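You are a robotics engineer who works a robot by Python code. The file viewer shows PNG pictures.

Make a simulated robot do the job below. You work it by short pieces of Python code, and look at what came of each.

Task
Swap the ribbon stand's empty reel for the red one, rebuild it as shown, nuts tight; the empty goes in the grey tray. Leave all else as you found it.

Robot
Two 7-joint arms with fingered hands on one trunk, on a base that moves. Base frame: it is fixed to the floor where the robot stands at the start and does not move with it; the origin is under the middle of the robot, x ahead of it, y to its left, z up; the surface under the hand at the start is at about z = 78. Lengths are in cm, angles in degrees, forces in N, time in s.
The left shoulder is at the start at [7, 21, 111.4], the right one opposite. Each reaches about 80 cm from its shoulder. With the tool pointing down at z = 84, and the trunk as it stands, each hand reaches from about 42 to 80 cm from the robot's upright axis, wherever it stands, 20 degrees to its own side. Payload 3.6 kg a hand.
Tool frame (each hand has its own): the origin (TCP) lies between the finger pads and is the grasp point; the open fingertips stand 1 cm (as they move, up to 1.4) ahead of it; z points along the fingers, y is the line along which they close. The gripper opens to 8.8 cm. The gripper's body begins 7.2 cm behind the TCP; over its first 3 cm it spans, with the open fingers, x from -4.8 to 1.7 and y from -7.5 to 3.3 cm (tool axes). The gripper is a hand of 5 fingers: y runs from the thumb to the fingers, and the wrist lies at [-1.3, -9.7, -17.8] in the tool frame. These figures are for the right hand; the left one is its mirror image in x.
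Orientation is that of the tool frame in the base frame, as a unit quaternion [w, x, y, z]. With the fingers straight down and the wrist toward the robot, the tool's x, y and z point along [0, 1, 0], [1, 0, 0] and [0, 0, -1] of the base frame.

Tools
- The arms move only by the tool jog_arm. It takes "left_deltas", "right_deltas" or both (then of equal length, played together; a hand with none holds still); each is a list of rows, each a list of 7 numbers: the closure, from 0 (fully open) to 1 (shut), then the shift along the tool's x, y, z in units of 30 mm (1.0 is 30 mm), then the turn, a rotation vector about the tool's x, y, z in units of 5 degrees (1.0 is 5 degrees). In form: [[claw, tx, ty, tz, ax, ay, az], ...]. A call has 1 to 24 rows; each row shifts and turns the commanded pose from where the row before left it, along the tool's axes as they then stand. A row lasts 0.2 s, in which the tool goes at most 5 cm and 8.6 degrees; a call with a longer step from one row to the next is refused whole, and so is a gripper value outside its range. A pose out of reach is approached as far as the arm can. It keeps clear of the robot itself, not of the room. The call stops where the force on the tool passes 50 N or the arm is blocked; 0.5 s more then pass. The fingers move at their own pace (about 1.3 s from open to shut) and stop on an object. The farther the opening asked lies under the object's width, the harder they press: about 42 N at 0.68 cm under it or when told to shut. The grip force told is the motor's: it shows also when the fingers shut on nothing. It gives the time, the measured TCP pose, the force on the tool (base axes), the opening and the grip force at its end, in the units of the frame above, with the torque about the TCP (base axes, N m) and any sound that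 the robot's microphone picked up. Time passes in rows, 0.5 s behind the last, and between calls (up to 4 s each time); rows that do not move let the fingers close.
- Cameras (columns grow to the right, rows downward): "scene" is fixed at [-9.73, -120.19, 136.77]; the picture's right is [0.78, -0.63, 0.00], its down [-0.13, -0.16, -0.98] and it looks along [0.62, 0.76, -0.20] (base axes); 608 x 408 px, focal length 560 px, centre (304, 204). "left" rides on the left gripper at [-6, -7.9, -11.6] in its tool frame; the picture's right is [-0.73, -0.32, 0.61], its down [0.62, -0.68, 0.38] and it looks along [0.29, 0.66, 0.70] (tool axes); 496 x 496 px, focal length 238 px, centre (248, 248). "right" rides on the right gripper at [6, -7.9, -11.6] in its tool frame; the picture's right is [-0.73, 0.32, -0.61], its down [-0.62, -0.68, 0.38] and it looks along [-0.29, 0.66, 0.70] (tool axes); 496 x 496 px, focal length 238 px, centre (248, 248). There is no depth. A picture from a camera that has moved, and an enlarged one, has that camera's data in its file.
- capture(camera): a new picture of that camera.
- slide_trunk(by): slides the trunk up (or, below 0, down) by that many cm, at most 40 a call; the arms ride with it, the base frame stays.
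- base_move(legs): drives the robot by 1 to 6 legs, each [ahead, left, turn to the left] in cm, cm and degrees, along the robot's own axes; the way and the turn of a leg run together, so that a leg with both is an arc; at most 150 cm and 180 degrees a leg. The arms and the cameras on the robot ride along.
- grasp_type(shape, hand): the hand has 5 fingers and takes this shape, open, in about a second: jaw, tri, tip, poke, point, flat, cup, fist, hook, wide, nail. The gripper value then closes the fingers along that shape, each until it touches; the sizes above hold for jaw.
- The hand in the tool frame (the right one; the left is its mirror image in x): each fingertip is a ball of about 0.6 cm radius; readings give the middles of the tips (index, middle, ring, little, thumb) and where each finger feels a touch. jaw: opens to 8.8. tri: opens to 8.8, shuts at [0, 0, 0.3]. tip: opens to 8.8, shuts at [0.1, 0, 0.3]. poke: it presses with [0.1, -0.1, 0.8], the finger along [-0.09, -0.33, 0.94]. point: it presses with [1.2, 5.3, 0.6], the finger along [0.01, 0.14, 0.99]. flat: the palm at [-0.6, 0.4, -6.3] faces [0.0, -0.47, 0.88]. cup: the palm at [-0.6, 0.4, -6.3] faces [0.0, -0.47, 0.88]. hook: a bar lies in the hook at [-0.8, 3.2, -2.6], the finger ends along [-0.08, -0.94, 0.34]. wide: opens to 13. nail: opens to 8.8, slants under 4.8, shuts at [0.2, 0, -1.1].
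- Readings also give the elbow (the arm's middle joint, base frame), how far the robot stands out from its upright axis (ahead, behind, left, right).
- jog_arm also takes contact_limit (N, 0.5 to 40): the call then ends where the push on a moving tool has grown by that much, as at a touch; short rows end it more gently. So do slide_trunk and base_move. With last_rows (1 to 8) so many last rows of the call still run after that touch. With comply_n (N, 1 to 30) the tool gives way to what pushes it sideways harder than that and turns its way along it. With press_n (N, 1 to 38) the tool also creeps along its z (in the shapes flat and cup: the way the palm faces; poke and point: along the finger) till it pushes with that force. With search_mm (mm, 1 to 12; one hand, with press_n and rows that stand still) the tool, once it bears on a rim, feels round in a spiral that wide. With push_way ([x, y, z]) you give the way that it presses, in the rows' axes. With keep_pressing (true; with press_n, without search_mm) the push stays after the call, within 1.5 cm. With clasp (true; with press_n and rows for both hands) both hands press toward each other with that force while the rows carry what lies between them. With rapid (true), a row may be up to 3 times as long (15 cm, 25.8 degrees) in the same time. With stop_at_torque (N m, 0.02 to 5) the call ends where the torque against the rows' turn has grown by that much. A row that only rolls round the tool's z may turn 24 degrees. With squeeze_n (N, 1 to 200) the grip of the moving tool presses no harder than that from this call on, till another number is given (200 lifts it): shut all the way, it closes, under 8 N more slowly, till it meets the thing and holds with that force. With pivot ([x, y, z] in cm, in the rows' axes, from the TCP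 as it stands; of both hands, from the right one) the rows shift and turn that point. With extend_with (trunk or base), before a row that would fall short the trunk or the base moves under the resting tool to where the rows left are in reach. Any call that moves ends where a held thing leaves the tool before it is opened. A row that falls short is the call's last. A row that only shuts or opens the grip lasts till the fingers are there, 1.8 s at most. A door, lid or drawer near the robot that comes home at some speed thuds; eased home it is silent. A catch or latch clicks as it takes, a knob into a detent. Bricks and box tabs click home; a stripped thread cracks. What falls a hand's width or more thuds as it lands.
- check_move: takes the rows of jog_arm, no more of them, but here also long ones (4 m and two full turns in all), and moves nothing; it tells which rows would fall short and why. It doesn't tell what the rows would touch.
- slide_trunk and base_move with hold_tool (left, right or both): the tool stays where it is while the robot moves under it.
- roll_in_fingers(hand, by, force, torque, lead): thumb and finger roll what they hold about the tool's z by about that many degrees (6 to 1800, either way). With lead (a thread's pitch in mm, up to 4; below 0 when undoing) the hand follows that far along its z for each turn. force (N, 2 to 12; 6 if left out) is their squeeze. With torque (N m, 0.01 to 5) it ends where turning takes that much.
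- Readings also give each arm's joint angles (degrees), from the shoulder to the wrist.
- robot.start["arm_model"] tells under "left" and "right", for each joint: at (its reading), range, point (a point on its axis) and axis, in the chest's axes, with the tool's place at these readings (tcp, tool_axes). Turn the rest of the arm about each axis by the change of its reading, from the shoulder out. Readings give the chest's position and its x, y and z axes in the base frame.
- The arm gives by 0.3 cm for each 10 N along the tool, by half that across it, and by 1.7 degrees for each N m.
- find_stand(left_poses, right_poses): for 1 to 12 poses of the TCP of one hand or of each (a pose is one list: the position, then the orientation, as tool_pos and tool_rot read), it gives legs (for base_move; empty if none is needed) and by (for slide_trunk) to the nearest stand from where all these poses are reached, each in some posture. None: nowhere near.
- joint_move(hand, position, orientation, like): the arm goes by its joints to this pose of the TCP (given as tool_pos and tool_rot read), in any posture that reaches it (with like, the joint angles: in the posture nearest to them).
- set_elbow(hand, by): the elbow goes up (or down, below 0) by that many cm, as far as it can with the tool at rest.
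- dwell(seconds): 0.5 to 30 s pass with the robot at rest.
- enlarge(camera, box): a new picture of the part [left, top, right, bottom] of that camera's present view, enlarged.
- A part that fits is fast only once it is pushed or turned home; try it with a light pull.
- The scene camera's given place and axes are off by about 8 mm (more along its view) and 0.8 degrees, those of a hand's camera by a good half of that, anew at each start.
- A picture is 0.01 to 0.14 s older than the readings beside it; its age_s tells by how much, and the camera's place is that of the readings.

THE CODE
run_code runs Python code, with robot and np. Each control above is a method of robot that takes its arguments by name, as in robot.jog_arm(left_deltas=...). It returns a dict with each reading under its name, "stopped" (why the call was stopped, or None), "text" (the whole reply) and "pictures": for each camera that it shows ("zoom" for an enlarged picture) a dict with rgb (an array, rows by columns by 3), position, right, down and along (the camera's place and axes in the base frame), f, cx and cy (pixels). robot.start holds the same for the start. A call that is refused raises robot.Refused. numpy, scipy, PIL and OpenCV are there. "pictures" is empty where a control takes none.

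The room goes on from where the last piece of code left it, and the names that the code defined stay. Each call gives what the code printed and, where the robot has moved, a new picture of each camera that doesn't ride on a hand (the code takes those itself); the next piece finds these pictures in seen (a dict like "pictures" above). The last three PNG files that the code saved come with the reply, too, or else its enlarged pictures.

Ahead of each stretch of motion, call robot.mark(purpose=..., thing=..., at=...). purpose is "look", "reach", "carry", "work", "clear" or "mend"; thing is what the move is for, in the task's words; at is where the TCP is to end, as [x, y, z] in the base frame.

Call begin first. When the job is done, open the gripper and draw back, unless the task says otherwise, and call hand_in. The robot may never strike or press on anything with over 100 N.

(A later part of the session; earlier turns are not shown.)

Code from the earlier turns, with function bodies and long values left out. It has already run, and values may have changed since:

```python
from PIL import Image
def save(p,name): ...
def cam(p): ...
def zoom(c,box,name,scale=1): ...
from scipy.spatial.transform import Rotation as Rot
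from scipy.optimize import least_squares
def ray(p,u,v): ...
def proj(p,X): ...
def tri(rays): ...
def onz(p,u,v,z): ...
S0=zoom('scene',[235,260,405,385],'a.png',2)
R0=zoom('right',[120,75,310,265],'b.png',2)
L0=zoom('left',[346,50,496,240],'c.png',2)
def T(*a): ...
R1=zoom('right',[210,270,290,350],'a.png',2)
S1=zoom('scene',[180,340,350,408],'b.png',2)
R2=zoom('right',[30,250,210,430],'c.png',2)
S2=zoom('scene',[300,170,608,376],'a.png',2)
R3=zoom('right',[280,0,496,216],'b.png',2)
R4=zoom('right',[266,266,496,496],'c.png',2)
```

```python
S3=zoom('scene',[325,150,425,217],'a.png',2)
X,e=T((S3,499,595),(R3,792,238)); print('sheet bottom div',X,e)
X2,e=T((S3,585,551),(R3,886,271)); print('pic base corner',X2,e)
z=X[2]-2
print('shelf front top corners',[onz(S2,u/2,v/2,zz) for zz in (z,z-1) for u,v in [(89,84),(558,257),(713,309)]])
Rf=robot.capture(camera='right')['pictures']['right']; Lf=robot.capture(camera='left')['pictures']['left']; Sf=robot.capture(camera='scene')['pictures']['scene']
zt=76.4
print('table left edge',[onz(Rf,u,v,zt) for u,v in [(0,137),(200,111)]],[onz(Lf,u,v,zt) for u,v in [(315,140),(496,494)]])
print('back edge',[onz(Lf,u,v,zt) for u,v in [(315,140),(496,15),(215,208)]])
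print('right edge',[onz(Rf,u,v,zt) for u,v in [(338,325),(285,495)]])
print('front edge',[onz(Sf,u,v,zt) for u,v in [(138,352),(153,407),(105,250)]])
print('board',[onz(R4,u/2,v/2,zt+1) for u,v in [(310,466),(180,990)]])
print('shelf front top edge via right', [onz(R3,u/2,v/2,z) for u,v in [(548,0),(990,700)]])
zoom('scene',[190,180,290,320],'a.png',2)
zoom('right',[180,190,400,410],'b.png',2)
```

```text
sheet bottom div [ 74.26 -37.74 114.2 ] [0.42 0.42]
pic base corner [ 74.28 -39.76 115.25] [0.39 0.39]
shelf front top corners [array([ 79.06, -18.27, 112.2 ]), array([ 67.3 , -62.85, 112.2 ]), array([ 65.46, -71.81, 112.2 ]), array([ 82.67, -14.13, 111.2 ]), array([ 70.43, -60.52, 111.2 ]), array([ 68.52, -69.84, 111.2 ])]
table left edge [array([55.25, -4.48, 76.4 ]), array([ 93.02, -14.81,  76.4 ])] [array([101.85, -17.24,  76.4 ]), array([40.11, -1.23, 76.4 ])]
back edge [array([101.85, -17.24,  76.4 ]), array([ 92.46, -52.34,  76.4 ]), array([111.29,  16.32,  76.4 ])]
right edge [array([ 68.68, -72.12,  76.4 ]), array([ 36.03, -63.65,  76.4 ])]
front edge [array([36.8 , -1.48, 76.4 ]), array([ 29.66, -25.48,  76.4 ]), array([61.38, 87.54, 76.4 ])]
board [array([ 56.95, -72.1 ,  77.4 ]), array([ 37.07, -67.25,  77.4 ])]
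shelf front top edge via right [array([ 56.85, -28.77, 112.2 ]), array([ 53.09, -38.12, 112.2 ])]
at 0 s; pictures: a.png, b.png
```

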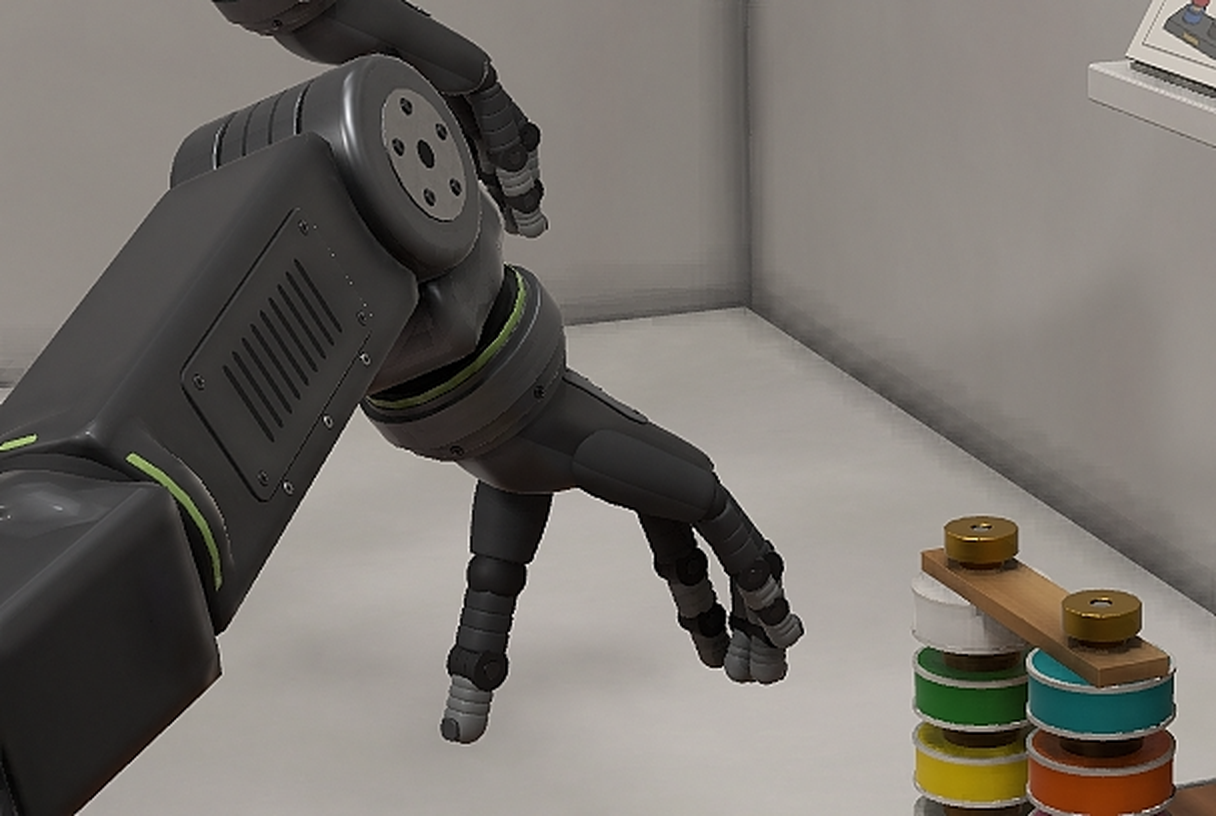

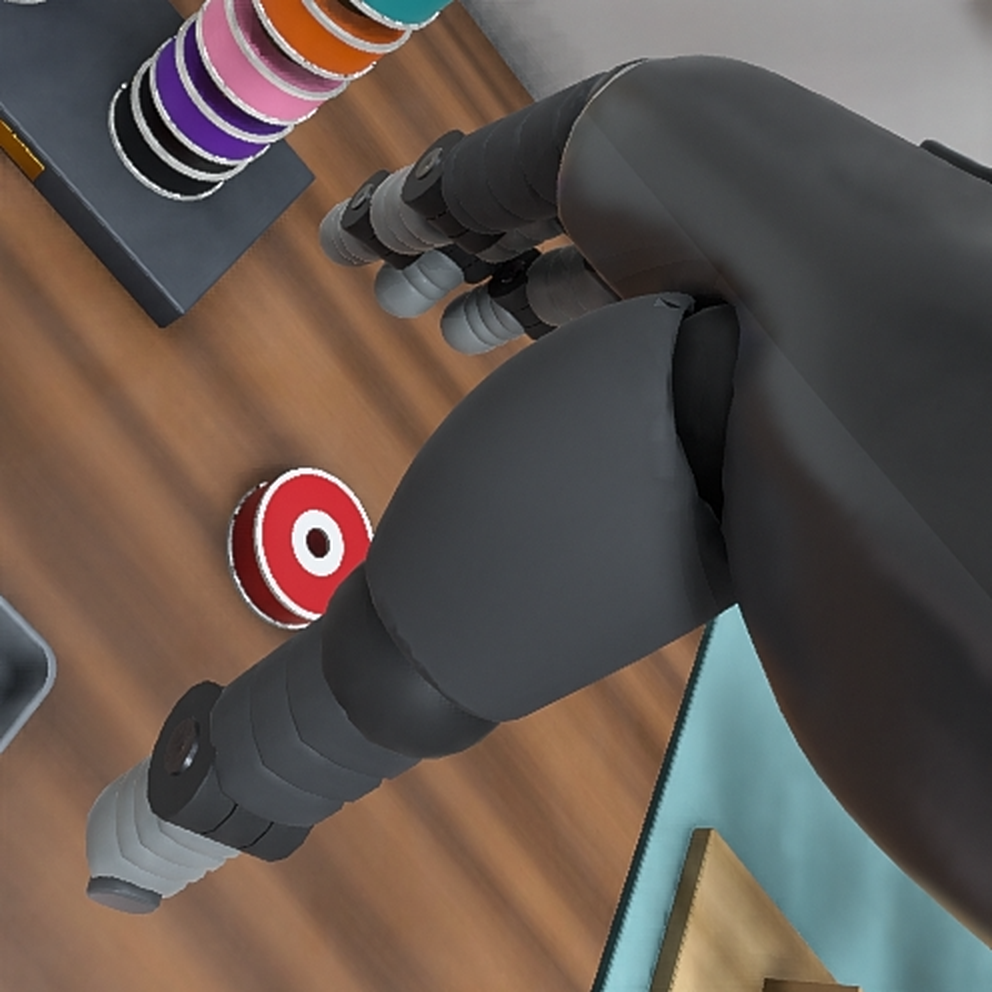

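```python
AM=robot.start['arm_model']
def q2R(q): return Rot.from_quat([q[1],q[2],q[3],q[0]]).as_matrix()
def R2q(R):
    q=Rot.from_matrix(R).as_quat(); return [float(q[3]),float(q[0]),float(q[1]),float(q[2])]
def Rz(a): return Rot.from_euler('z',a,degrees=True).as_matrix()
def fk(h,q):
    m=AM[h]; R=np.eye(3); t=np.zeros(3); pts=[]
    for i in range(7):
        a=np.array(m['axis'][i]); a=a/np.linalg.norm(a); p=np.array(m['point'][i])
        pts.append(R@p+t)
        Ri=Rot.from_rotvec(a*np.radians(q[i]-m['at'][i])).as_matrix()
        t=R@(p-Ri@p)+t; R=R@Ri
    return R@np.array(m['tcp'])+t, R@np.array(m['tool_axes']).T, np.array(pts)
def ik(h,P,Rt,base,q0=None):
    x,y,hd,z=base; Rb=Rz(hd); P=Rb.T@(np.array(P)-[x,y,z]); Rt=Rb.T@Rt
    m=AM[h]; lo=np.array(m['range'])[:,0]; hi=np.array(m['range'])[:,1]
    q0=np.clip(m['at'] if q0 is None else q0,lo+1,hi-1)
    def f(q):
        p,R,_=fk(h,q)
        return np.r_[p-P,np.degrees(Rot.from_matrix(R@Rt.T).as_rotvec())*.3,0.0005*(q-q0),0.002*q[5]]
    s=least_squares(f,q0,bounds=(lo,hi))
    return s.x,np.linalg.norm(s.fun[:6]),Rb@fk(h,s.x)[2][3]+[x,y,z]
TH=-13.8
RT=Rz(TH)
def W(u,v,z): return RT@np.array([u,v,z],float)
def UV(P): return RT.T@np.array(P,float)
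DOWN=np.array([[0,1,0],[1,0,0],[0,0,-1.]]).T
def ori(psi,tilt=0,h='left'):
    s=1 if h=='left' else -1
    return Rz(TH+psi)@DOWN@Rot.from_euler('y',-s*tilt,degrees=True).as_matrix()
print(ori(0,30,'left').T)
print(UV([69.57,-23.19,95.76]),UV([67.16,-33.03,95.5]),UV([55.78,-46.27,78.46]),[UV(p) for p in ([49.36,-26.31,79],[46.44,-38.79,79],[39.85,-24.45,79],[37.13,-36.68,79])])
for v0 in (-14,-18,-22):
  for dz in (0,-6):
    b=W(0,v0,0); base=(b[0],b[1],TH,111.5+dz)
    print('base',v0,dz)
    for nm,h,P,R in [('L post low','left',W(73.1,-5.9,82),ori(25,30)),('L post high','left',W(73.1,-5.9,99),ori(25,30)),('L red','left',W(65.2,-31.6,77.5),ori(5,30)),('L tray','left',W(49.5,-20.3,78),ori(10,30)),('L park','left',W(60,2,77.5),ori(25,30)),
                     ('R nutL','right',W(73.1,-5.9,97),ori(0,0)),('R nutR','right',W(73.1,-16,97),ori(0,0)),('R park','right',W(60,-20,77.5),ori(0,0))]:
        q,e,el=ik(h,P,R,base); print('  ',nm,q.round(0),round(e,2),UV(el).round(0))
```

```text
[[ 0.21  0.84 -0.5 ]
 [ 0.97 -0.24  0.  ]
 [-0.12 -0.49 -0.87]]
[73.09 -5.93 95.76] [ 73.1  -16.06  95.5 ] [ 65.21 -31.63  78.46] [array([ 54.21, -13.78,  79.  ]), array([ 54.35, -26.59,  79.  ]), array([ 44.53, -14.24,  79.  ]), array([ 44.81, -26.76,  79.  ])]
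base -14 0
   L post low [  96.    6. -147.   54.   77.  -16.  115.] 0.0 [ 37.   9. 113.]
   L post high [ 118.    8. -147.   63.  110.  -25.   88.] 0.0 [ 35.  10. 124.]
   L red [  78.  -22. -137.   26.   95.  -20.   83.] 0.0 [ 34.  -6. 104.]
   L tray [ 102.    1. -142.  104.   22.  -47.  172.] 0.0 [ 37.   6. 116.]
   L park [  95.   36. -135.   95.   20.  -35.  148.] 0.0 [ 33.  24. 112.]
   R nutL [  92.  -20.  -84.   11. -117.   57. -142.] 2.15 [ 34. -21. 113.]
   R nutR [ 102.   -7. -130.   28.  -68.   52. -144.] 0.0 [ 37. -29. 116.]
   R park [ 104.    5. -147.   84. -122.   34.  -72.] 0.0 [ 37. -36. 117.]
base -14 -6
   L post low [ 105.    8. -147.   60.   87.  -19.  108.] 0.0 [ 37.  10. 111.]
   L post high [ 123.    8. -147.   60.  123.  -30.   77.] 0.0 [ 34.  10. 120.]
   L red [  94.  -21. -147.   42.  102.  -18.   94.] 0.0 [ 35.  -5. 105.]
   L tray [ 114.    0. -142.  110.   29.  -44.  172.] 0.0 [ 36.   6. 116.]
   L park [ 110.   33. -146.  101.   27.  -32.  153.] 0.0 [ 33.  22. 113.]
   R nutL [  98.  -20.  -85.   11. -112.   60. -144.] 2.5 [ 34. -22. 110.]
   R nutR [ 101.  -11. -103.   13.  -89.   63. -153.] 0.01 [ 36. -26. 110.]
   R park [ 113.    6. -147.   89. -113.   33.  -78.] 0.0 [ 36. -37. 116.]
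base -18 0
   L post low [  97.   11. -147.   56.   76.  -14.  113.] 0.0 [ 37.   8. 113.]
   L post high [ 118.   14. -147.   65.  111.  -23.   83.] 0.0 [ 34.   9. 124.]
   L red [  87.  -15. -145.   43.   80.  -15.  108.] 0.0 [ 36.  -7. 108.]
   L tray [ 103.    7. -144.  108.   16.  -47.  172.] 0.0 [ 37.   5. 116.]
   L park [  92.   44. -130.   95.   22.  -32.  139.] 0.0 [ 30.  23. 110.]
   R nutL [  92.  -23.  -90.   12. -114.   54. -137.] 3.45 [ 34. -24. 112.]
   R nutR [  93.  -15.  -88.   11. -109.   59. -149.] 0.47 [ 35. -28. 113.]
   R park [ 103.   -1. -147.   79. -116.   34.  -73.] 0.0 [ 37. -37. 116.]
base -18 -6
   L post low [ 106.   13. -147.   62.   87.  -17.  104.] 0.0 [ 37.   8. 111.]
   L post high [ 124.   13. -147.   62.  123.  -29.   73.] 0.0 [ 33.   8. 120.]
   L red [  99.  -15. -147.   54.   86.  -15.  110.] 0.0 [ 36.  -6. 108.]
   L tray [ 114.    7. -144.  114.   23.  -44.  172.] 0.0 [ 36.   5. 116.]
   L park [ 108.   41. -142.  101.   28.  -30.  143.] 0.0 [ 30.  22. 111.]
   R nutL [  98.  -23.  -90.   12. -110.   58. -140.] 3.77 [ 34. -24. 109.]
   R nutR [  99.  -15.  -90.   11. -104.   63. -150.] 0.87 [ 35. -28. 110.]
   R park [ 113.   -1. -147.   85. -107.   34.  -78.] 0.0 [ 36. -37. 115.]
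base -22 0
   L post low [  97.   17. -145.   57.   79.  -12.  105.] 0.0 [ 37.   6. 113.]
   L post high [ 119.   19. -147.   66.  113.  -23.   77.] 0.0 [ 34.   7. 124.]
   L red [  89.   -7. -139.   53.   61.  -16.  119.] 0.0 [ 37.  -6. 109.]
   L tray [  99.   20. -139.  112.   13.  -47.  161.] 0.0 [ 36.   8. 114.]
   L park [  89.   50. -125.   93.   24.  -28.  130.] 0.0 [ 28.  21. 109.]
   R nutL [  91.  -23.  -90.   17. -118.   52. -131.] 4.97 [ 34. -28. 112.]
   R nutR [  92.  -19.  -85.   11. -114.   58. -144.] 1.53 [ 35. -30. 113.]
   R park [ 102.   -7. -147.   74. -110.   35.  -75.] 0.0 [ 37. -37. 116.]
base -22 -6
   L post low [ 106.   18. -147.   63.   90.  -15.   97.] 0.0 [ 36.   7. 111.]
   L post high [ 124.   18. -147.   63.  124.  -28.   67.] 0.0 [ 33.   7. 120.]
   L red [ 101.   -7. -145.   62.   70.  -15.  121.] 0.0 [ 37.  -6. 109.]
   L tray [ 114.   15. -146.  118.   18.  -43.  170.] 0.0 [ 35.   6. 116.]
   L park [ 107.   49. -140.   99.   31.  -27.  133.] 0.0 [ 28.  21. 110.]
   R nutL [  97.  -23.  -90.   17. -113.   56. -133.] 5.24 [ 34. -28. 109.]
   R nutR [  98.  -19.  -85.   11. -111.   62. -146.] 1.9 [ 35. -30. 110.]
   R park [ 112.   -7. -147.   79. -100.   34.  -80.] 0.0 [ 36. -37. 115.]
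at 0 s; pictures: none, as the robot has not moved
```

```python
for u0,v0,dz in ((3.3,-14.5,0),(3.3,-14.5,-4),(3.3,-13,-4)):
    b=W(u0,v0,0); base=(b[0],b[1],TH,111.5+dz)
    print('base',u0,v0,dz,b)
    for nm,h,P,R in [('L nut','left',W(73.1,-5.9,95.3),ori(-10,0)),('L nut up','left',W(73.1,-5.9,99),ori(-10,0)),('L post low','left',W(73.1,-5.9,82),ori(15,30)),('L post high','left',W(73.1,-5.9,99),ori(15,30)),('L red','left',W(65.2,-31.6,77.5),ori(5,30)),('L tray','left',W(49.5,-20.3,78),ori(0,30)),('L park','left',W(60,2,77.5),ori(15,30)),
                     ('R bar','right',W(73.1,-11,97),ori(0,0)),('R nutR','right',W(73.1,-16,97),ori(14,0)),('R park','right',W(60,-20,77.5),ori(14,0))]:
        q,e,el=ik(h,P,R,base); print('  ',nm,q.round(0),round(e,2),UV(el).round(0))
def pose(P,R): return [float(x) for x in P]+R2q(R)
r=robot.find_stand(left_poses=[pose(W(73.1,-5.9,95.3),ori(-10,0)),pose(W(73.1,-5.9,82),ori(15,30)),pose(W(73.1,-5.9,99),ori(15,30)),pose(W(65.2,-31.6,77.5),ori(5,30))],right_poses=[pose(W(73.1,-11,97),ori(0,0)),pose(W(73.1,-16,97),ori(14,0))])
print(r['text'])
zoom('right',[0,396,100,496],'a.png',1)
zoom('scene',[60,290,235,408],'b.png',2)
```

```text
base 3.3 -14.5 0 [ -0.25 -14.87   0.  ]
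   L nut [ 116.    6. -147.   60.  124.  -32.   32.] 0.0 [ 39.   8. 123.]
   L nut up [ 120.    6. -147.   59.  130.  -35.   27.] 0.0 [ 38.   8. 125.]
   L post low [  97.   16. -139.   65.   64.  -14.  113.] 0.0 [ 40.  13. 113.]
   L post high [ 122.   14. -147.   73.  114.  -18.   76.] 0.0 [ 37.  13. 125.]
   L red [  90.  -19. -147.   50.   66.  -18.  128.] 0.0 [ 38.  -5. 109.]
   L tray [  98.   10. -137.  110.   14.  -46.  161.] 0.0 [ 41.  10. 114.]
   L park [  88.   47. -124.  101.   20.  -31.  129.] 0.0 [ 33.  27. 109.]
   R bar [ 110.  -12. -143.   39.  -59.   47. -133.] 0.0 [ 39. -27. 120.]
   R nutR [ 112.    0. -137.   52.  -60.   39. -150.] 0.0 [ 39. -34. 121.]
   R park [ 104.   13. -143.   92. -135.   32.  -77.] 0.0 [ 40. -40. 117.]
base 3.3 -14.5 -4 [ -0.25 -14.87   0.  ]
   L nut [ 120.    6. -147.   59.  130.  -35.   27.] 0.0 [ 38.   8. 121.]
   L nut up [ 123.    5. -147.   57.  135.  -39.   23.] 0.0 [ 37.   8. 122.]
   L post low [ 105.   14. -145.   69.   73.  -13.  110.] 0.0 [ 40.  13. 113.]
   L post high [ 126.   14. -147.   72.  124.  -22.   67.] 0.0 [ 36.  13. 123.]
   L red [  98.  -19. -147.   56.   71.  -18.  129.] 0.0 [ 39.  -5. 109.]
   L tray [ 109.    7. -140.  114.   17.  -43.  167.] 0.0 [ 40.   8. 115.]
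   L park [ 100.   46. -133.  105.   24.  -30.  132.] 0.0 [ 33.  27. 109.]
   R bar [ 112.  -13. -141.   36.  -56.   52. -137.] 0.0 [ 38. -27. 117.]
   R nutR [ 116.    0. -137.   50.  -55.   43. -153.] 0.0 [ 39. -33. 119.]
   R park [ 112.   11. -146.   96. -129.   29.  -76.] 0.0 [ 39. -40. 117.]
base 3.3 -13 -4 [  0.1  -13.41   0.  ]
   L nut [ 120.    3. -147.   58.  130.  -36.   28.] 0.0 [ 38.   8. 121.]
   L nut up [ 122.    3. -147.   55.  135.  -40.   24.] 0.0 [ 37.   8. 122.]
   L post low [ 105.   12. -145.   68.   72.  -13.  113.] 0.0 [ 40.  13. 113.]
   L post high [ 126.   12. -147.   71.  124.  -22.   69.] 0.0 [ 36.  13. 123.]
   L red [  96.  -21. -147.   52.   77.  -19.  122.] 0.0 [ 38.  -4. 108.]
   L tray [ 110.    2. -141.  113.   19.  -43.  170.] 0.0 [ 40.   8. 116.]
   L park [ 100.   43. -134.  105.   23.  -32.  136.] 0.0 [ 34.  28. 110.]
   R bar [ 115.  -11. -143.   41.  -54.   49. -136.] 0.0 [ 38. -27. 118.]
   R nutR [ 116.    2. -137.   52.  -55.   42. -154.] 0.0 [ 38. -33. 119.]
   R park [ 112.   14. -146.   97. -130.   29.  -78.] 0.0 [ 39. -40. 117.]
legs: [[15.0, -22.5, 0.0]]
by: 0.0
at 0 s; pictures: scene, a.png, b.png
```

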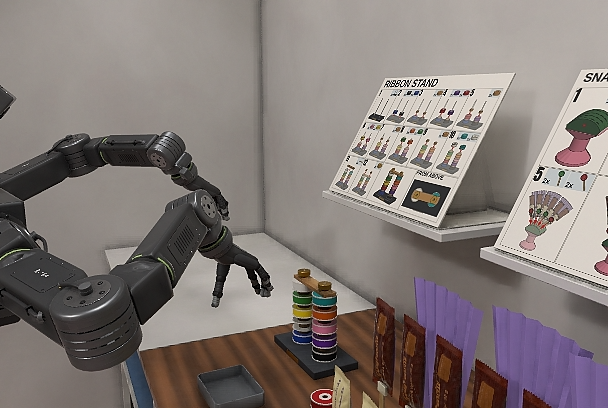

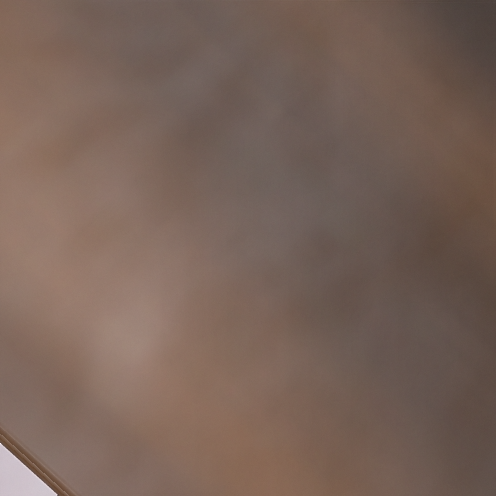

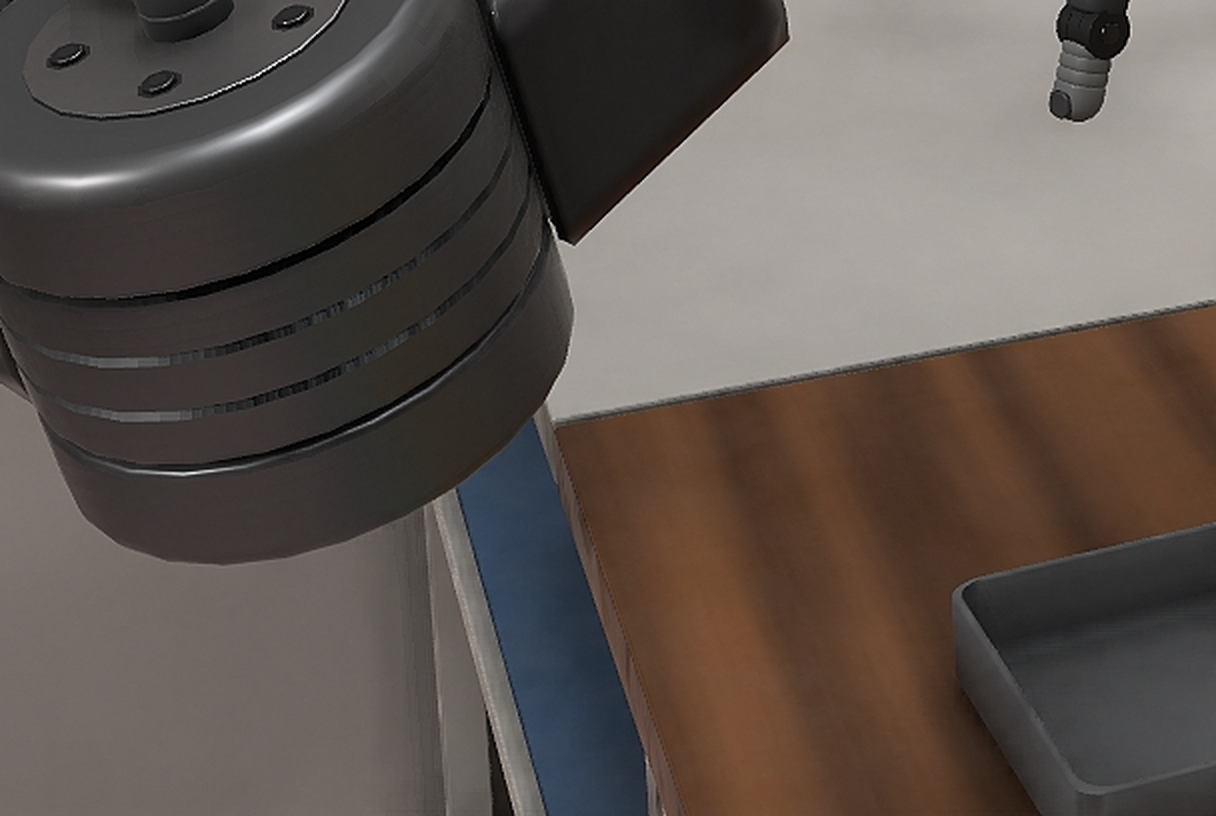

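```python
LOG=[]
def st(r,keys=None):
    global last
    last=r
    if r.get('stopped'): print('STOPPED:',r['stopped'])
    return r
robot.mark(purpose='reach',thing='ribbon stand',at=[43.8,-33.5,99.5])
r=st(robot.base_move(legs=[[1.5,-14.6,-13.7]],hold_tool='both'))
print(r['text'])
S4=zoom('scene',[235,260,405,385],'a.png',2)
R5=zoom('right',[120,75,310,265],'b.png',2)
L5=zoom('left',[346,50,496,240],'c.png',2)
```

```text
t: 3.7
left_tool_pos: [57.32, 1.33, 106.28]
left_tool_rot: [-0.001, 0.705, 0.709, -0.002]
left_wrist_force: [0.1, -0.5, -0.3]
left_ft_torque: [-0.01, -0.06, -0.04]
left_grip_width: 8.77
left_finger_force: 0.0
left_shape: jaw
left_fingertips: [[-0.51, 4.9, 0.23], [0.88, 4.94, 0.29], [2.27, 4.96, 0.0], [3.63, 4.78, -1.57], [0.03, -5.06, 0.12]]
left_joint angles: [118.5, 63.8, -100.5, 112.8, 74.7, -81.8, 62.8]
left_elbow: [31.54, 26.54, 119.03]
right_tool_pos: [44.17, -32.81, 99.35]
right_tool_rot: [-0.001, 0.705, 0.709, -0.002]
right_wrist_force: [0.5, -0.2, 0.8]
right_ft_torque: [0.0, 0.01, 0.01]
right_grip_width: 8.78
right_finger_force: 0.1
right_shape: jaw
right_fingertips: [[0.53, 4.93, 0.16], [-0.9, 4.94, 0.27], [-2.31, 5.03, -0.06], [-3.59, 4.76, -1.56], [-0.02, -4.98, 0.06]]
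right_joint angles: [96.4, 42.5, -85.5, 124.4, -115.6, 81.3, -109.9]
right_elbow: [21.21, -60.26, 114.53]
trunk travel left (down, up): [-65.2, 28.8]
robot x, y, heading: [-0.06, -14.37, -13.4]
stands out: [58.3, 26.7, 54.3, 45.8]
chest position: [0.24, -14.42, 111.61]
chest axes: [[0.9726, -0.2324, -0.0025], [0.2324, 0.9726, -0.0008], [0.0026, 0.0002, 1.0]]
at 4 s; pictures: scene, a.png, b.png, c.png
```

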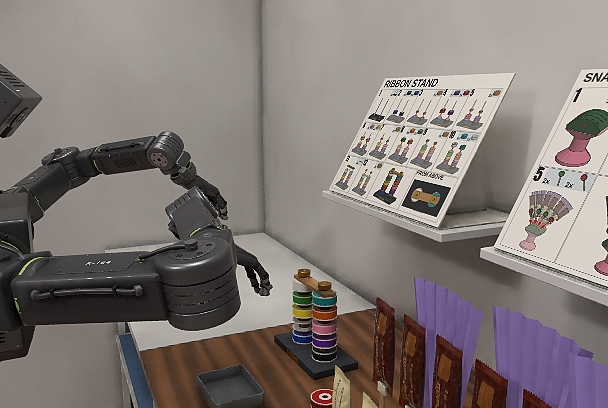

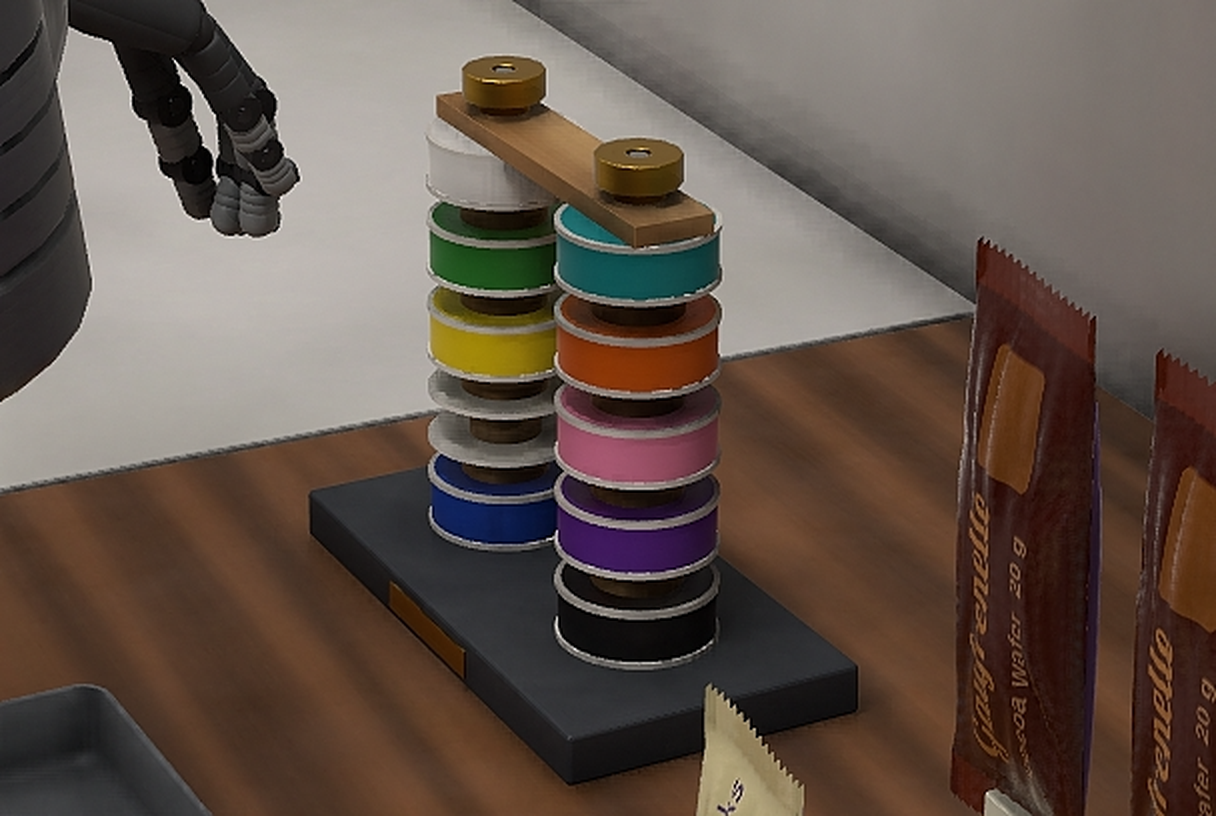

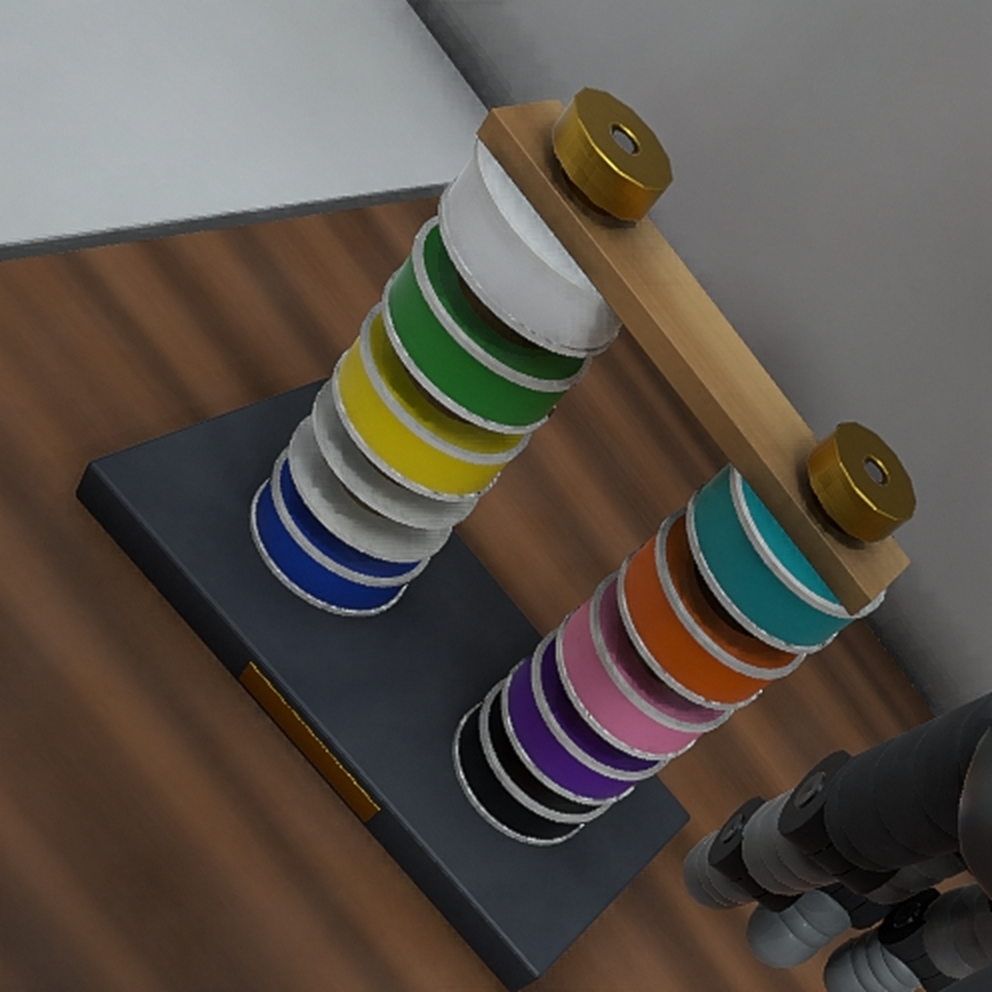

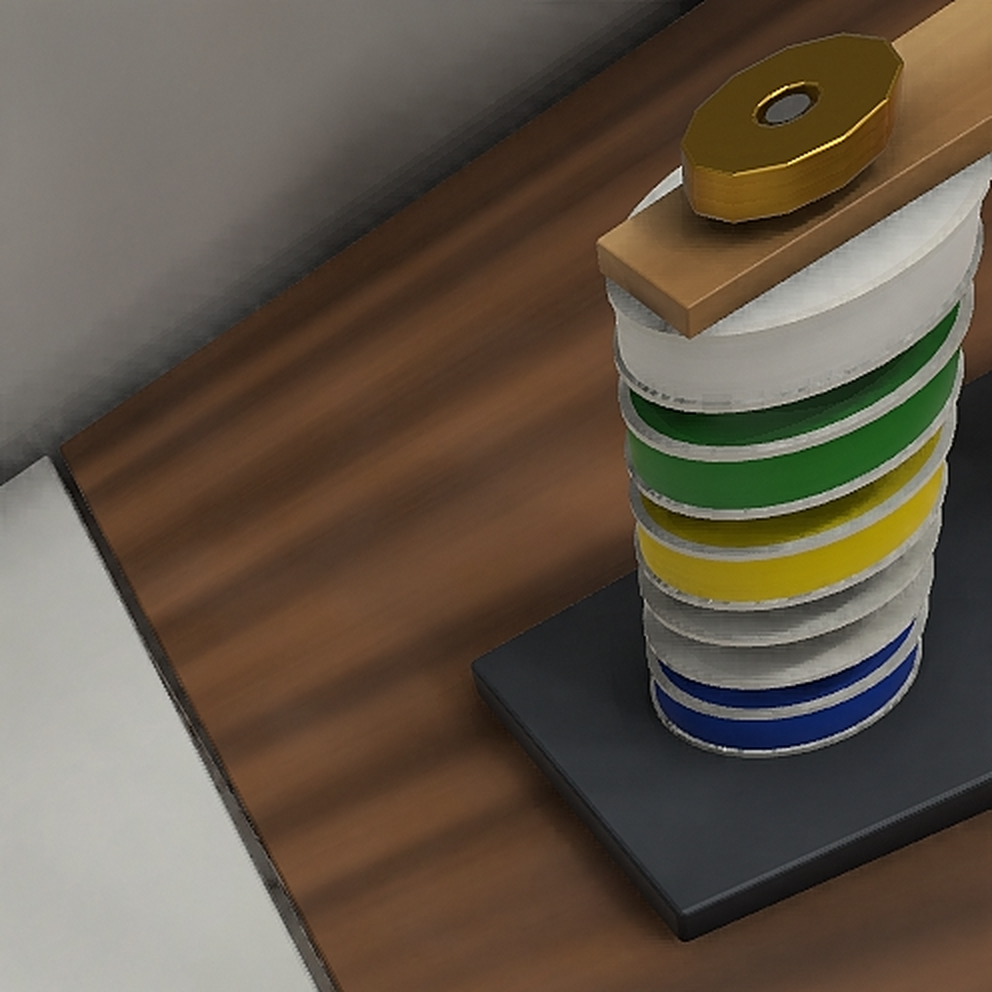

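```python
from scipy.spatial.transform import Slerp
def cur(h): return np.array(last[h+'_tool_pos'],float), q2R(last[h+'_tool_rot'])
def poses_to_rows(P0,R0,Ps,Rs,cs):
    rows=[];P=P0;R=R0
    for Pn,Rn,c in zip(Ps,Rs,cs):
        rows.append([float(np.clip(c,0,1))]+[float(x) for x in R.T@(Pn-P)/3]+[float(x) for x in np.degrees(Rot.from_matrix(R.T@Rn).as_rotvec())/5])
        P,R=Pn,Rn
    return rows
CL={'left':0.0,'right':0.0}
def plan(h,wps,v=3.0,w=6.5,blend=3.0,acc=1.0,n=None,start=None,vend=0.0):
    """wps: list of (P,R or None,closure or None); rounded corners, smooth speed"""
    P0,R0=cur(h) if start is None else start
    Ps=[P0];Rs=[R0];cs=[CL[h]]
    for wp in wps:
        Ps.append(np.array(wp[0],float));Rs.append(wp[1] if len(wp)>1 and wp[1] is not None else Rs[-1]);cs.append(wp[2] if len(wp)>2 and wp[2] is not None else cs[-1])
    Ps=np.array(Ps);k=len(Ps)-1
    L=np.array([max(np.linalg.norm(Ps[i+1]-Ps[i]),np.degrees(Rot.from_matrix(Rs[i].T@Rs[i+1]).magnitude())*v/w,1e-3) for i in range(k)])
    S=np.r_[0,np.cumsum(L)]; sl=Slerp(S,Rot.from_matrix(np.array(Rs)))
    def lin(s): return np.array([np.interp(s,S,Ps[:,j]) for j in range(3)])
    bl=blend if hasattr(blend,'__len__') else [blend]*k
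    def pos(s):
        for i in range(1,k):
            b=min(bl[i-1],L[i-1]*(0.5 if i>1 else 0.95),L[i]*(0.5 if i<k-1 else 0.95))
            if abs(s-S[i])<b:
                t=(s-S[i]+b)/(2*b); return (1-t)**2*lin(S[i]-b)+2*t*(1-t)*Ps[i]+t*t*lin(S[i]+b)
        return lin(s)
    tot=S[-1]; vp=min(v,np.sqrt(tot*acc)); ta=vp/acc; Tt=tot/vp+ta
    N=n or max(1,int(np.ceil(Tt)))
    def sof(t):
        if t<ta: return 0.5*acc*t*t
        if t>Tt-ta: return tot-0.5*acc*(Tt-t)**2
        return 0.5*acc*ta*ta+vp*(t-ta)
    ss=[min(tot,sof(Tt*(i+1)/N)) for i in range(N)]; ss[-1]=tot
    return poses_to_rows(P0,R0,[pos(s) for s in ss],[sl(s).as_matrix() for s in ss],[np.interp(s,S,cs) for s in ss])
def brief(r,h):
    P,R=np.array(r[h+'_tool_pos']),q2R(r[h+'_tool_rot'])
    print(f"t={r['t']} {h} uvz={UV(P)} z-axis={UV(R[:,2])} y-axis={UV(R[:,1])} F={UV(r[h+'_wrist_force'])} tq={r[h+'_ft_torque']} w={r[h+'_grip_width']} gf={r[h+'_finger_force']} q={r[h+'_joint angles']}")
    base={'stopped','text','t','pictures','trunk travel left (down, up)','robot x, y, heading','stands out','chest position','chest axes'}
    for k in r:
        if k in base or any(k==hh+'_'+s for hh in ('left','right') for s in ('tool_pos','tool_rot','wrist_force','ft_torque','grip_width','finger_force','shape','fingertips','joint angles','elbow')): continue
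        print('   ',k,':',r[k])
def jog(left=None,right=None,quiet=False,**kw):
    n=max(len(left or []),len(right or []))
    def pad(x): return x+[[x[-1][0],0,0,0,0,0,0]]*(n-len(x))
    a={}
    if left: a['left_deltas']=pad(left)
    if right: a['right_deltas']=pad(right)
    assert n<=24,n
    r=st(robot.jog_arm(**a,**kw))
    for h,x in (('left',left),('right',right)):
        if x:
            CL[h]=x[-1][0]
            if not quiet: brief(r,h)
    return r
def check(left=None,right=None):
    a={}
    if left: a['left_deltas']=left
    if right: a['right_deltas']=right
    print(robot.check_move(**a)['text'])
def zat(c,X,half_cm,name=None,scale=2):
    """enlarge around a world point"""
    p=robot.capture(camera=c)['pictures'][c]
    uv=proj(p,X); d=(np.array(X)-p['position'])@np.array(p['along'])
    hh=max(half_cm*p['f']/d, 41 if c!='scene' else 34); H,Wd=p['rgb'].shape[:2]; hw=hh*Wd/H
    hh=min(hh,H/2);hw=min(hw,Wd/2)
    x0=np.clip(uv[0]-hw,0,Wd-2*hw);y0=np.clip(uv[1]-hh,0,H-2*hh)
    box=[int(round(x0)),int(round(y0))]; box+= [min(Wd,box[0]+int(2*hw)),min(H,box[1]+int(2*hh))]
    q=robot.enlarge(camera=c,box=box)['pictures']['zoom']; q['cam']=c
    if name: show(q,name,scale)
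    return q
def show(p,name,scale=2):
    im=Image.fromarray(np.asarray(p['rgb']).astype(np.uint8))
    im.resize((int(im.width*scale),int(im.height*scale)),Image.LANCZOS).save(name)
def cap(c,name=None,scale=2):
    p=robot.capture(camera=c)['pictures'][c]; p['cam']=c
    if name: show(p,name,scale)
    return p
for p,c in ((S0,'scene'),(S4,'scene'),(R0,'right'),(R5,'right'),(L0,'left'),(L5,'left')): p['cam']=c
tgt=W(71.5,-5.4,101)
rows=plan('left',[(tgt,ori(-5,0),0.25)])
print(len(rows)); check(left=rows)
robot.mark(purpose='reach',thing='left nut',at=[float(x) for x in W(73.1,-5.9,95.4)])
r=st(robot.grasp_type(shape='tip',hand='left')); print(r['left_fingertips'])
rows=plan('left',[(tgt,ori(-5,0),0.25)])
r=jog(left=rows); print(r['left_fingertips'])
L6f=cap('left','a.png')
L6=zat('left',W(73.1,-5.9,95),4,'b.png')
R6=zat('right',W(72,-5.9,101),11,'c.png')
```

```text
12
every row is in reach
left fingertips at the last pose, as now bent (base frame): [[72.5, -24.5, 101.0], [73.0, -23.2, 100.9], [73.5, -21.8, 101.2], [73.7, -20.5, 102.8], [63.3, -20.8, 101.1]]
[[0.02, 4.92, 0.19], [0.78, -0.35, -3.58], [2.14, -0.58, -4.19], [3.11, -0.75, -4.67], [0.03, -5.06, 0.12]]
t=8.0 left uvz=[ 71.2   -5.57 101.1 ] z-axis=[ 0.  0. -1.] y-axis=[ 1.   -0.09  0.  ] F=[-0.49 -0.53  0.5 ] tq=[0.02, 0.04, -0.02] w=6.72 gf=0.1 q=[108.1, 19.7, -107.6, 68.1, 83.1, -59.0, 48.2]
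    left joints allow a turn about the tool's z of : [60.0, -60.0]
[[0.04, 3.84, 0.28], [0.68, -0.35, -3.88], [2.12, -0.61, -4.62], [3.09, -0.68, -5.19], [0.01, -4.0, 0.29]]
at 8 s; pictures: scene, a.png, b.png, c.png
```

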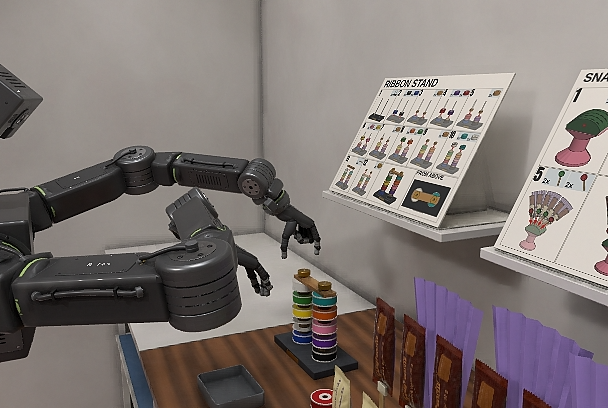

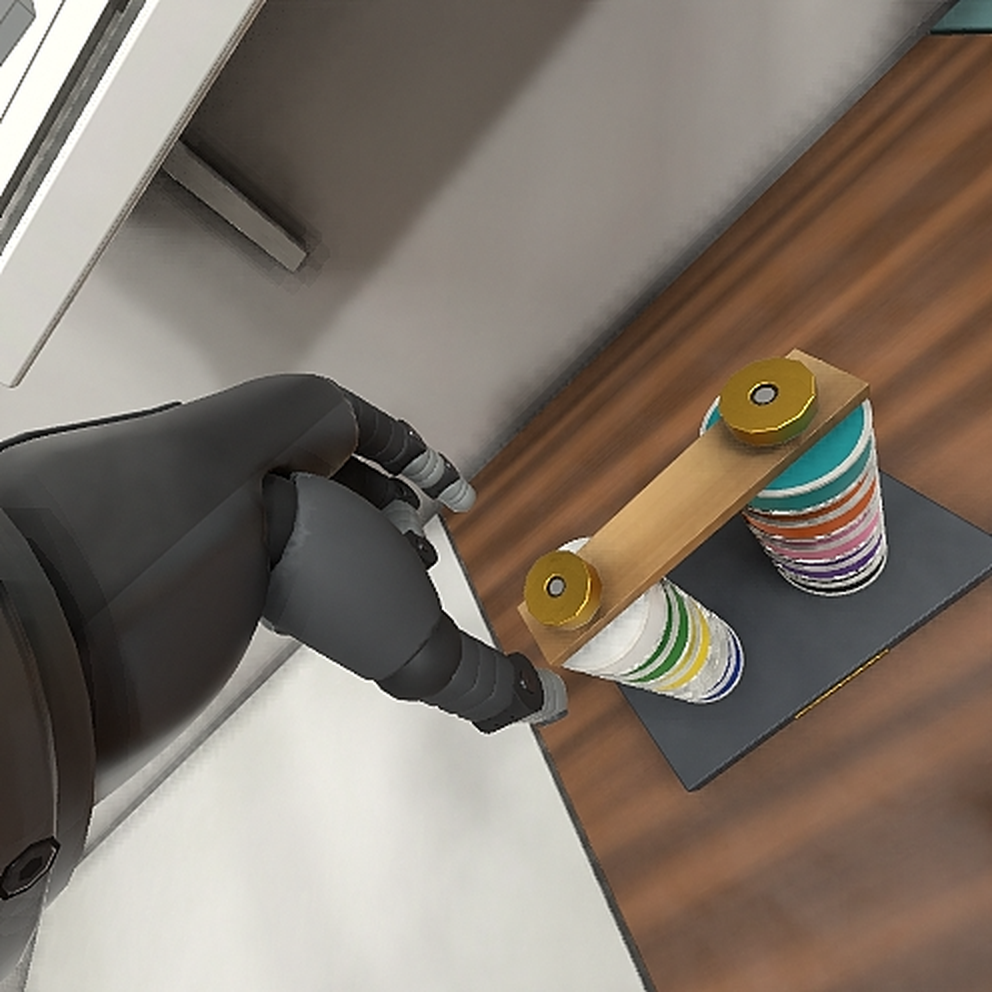

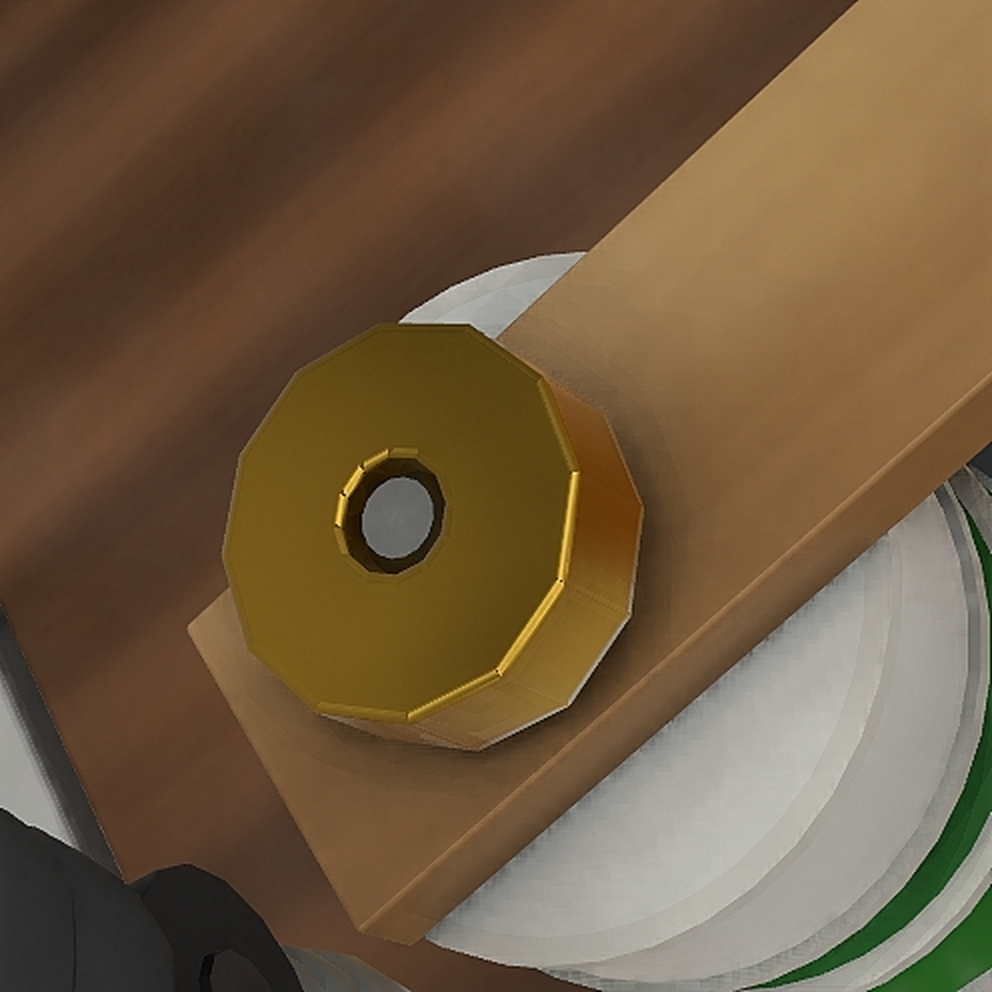

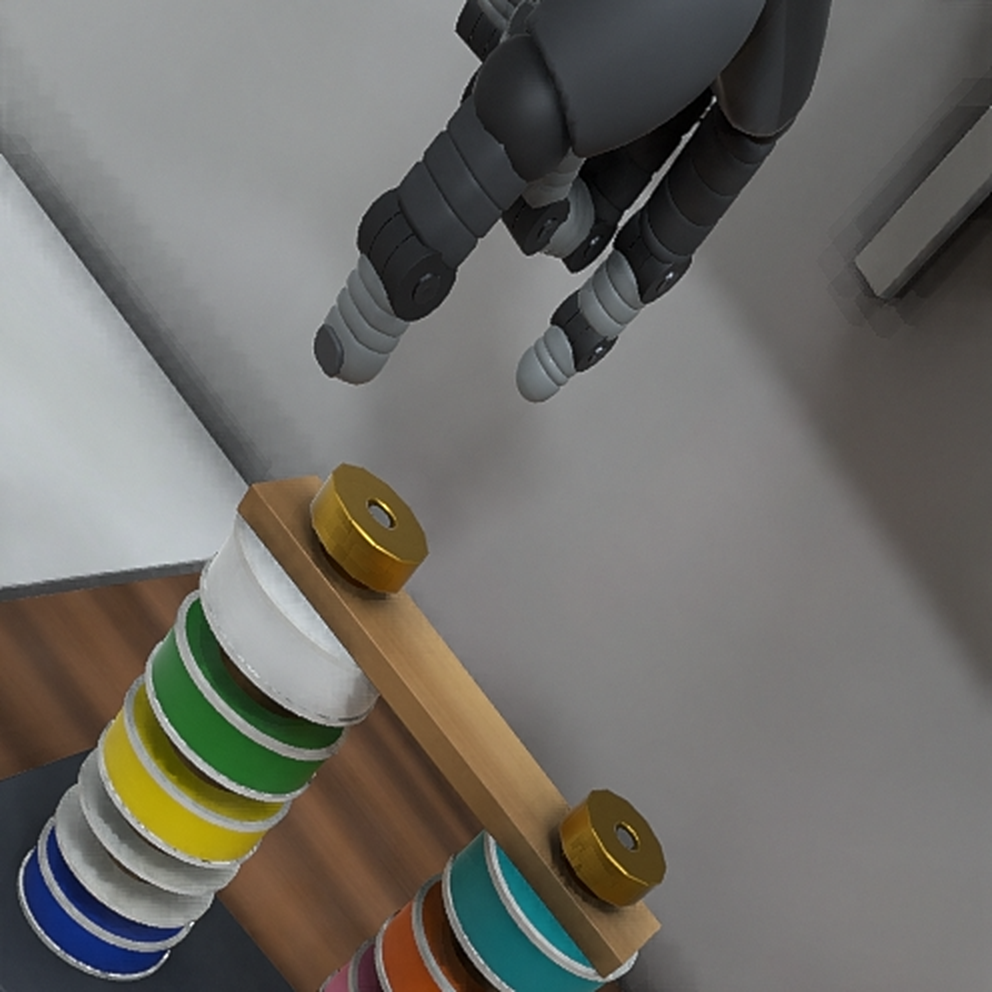

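```python
def tips(h,r=None):
    r=r or last
    P,R=np.array(r[h+'_tool_pos']),q2R(r[h+'_tool_rot']); return (R@np.array(r[h+'_fingertips']).T).T+P
TIP6=tips('left'); print(TIP6)
L7=zoom('left',[330,160,450,280],'a.png',2); L7['cam']='left'
L8=zoom('left',[190,220,340,370],'b.png',2); L8['cam']='left'
S6=zoom('scene',[250,225,370,305],'c.png',2); S6['cam']='scene'
for p in (L8,S6,R6): print(proj(p,TIP6[[0,4]])*2, 0.6*2*p['f']/((TIP6[[0,4]]-p['position'])@p['along']))
```

```text
[[ 71.47 -23.58 100.82]
 [ 67.7  -21.64 104.98]
 [ 67.91 -20.19 105.72]
 [ 68.16 -19.25 106.29]
 [ 64.04 -21.1  100.81]]
[[304.65 213.35]
 [597.6  899.16]] [53.72 76.02]
[[634.06 212.64]
 [310.72 247.13]] [26.04 26.59]
[[549.15 341.16]
 [358.69 303.37]] [24.97 30.89]
at 8 s; pictures: a.png, b.png, c.png
```

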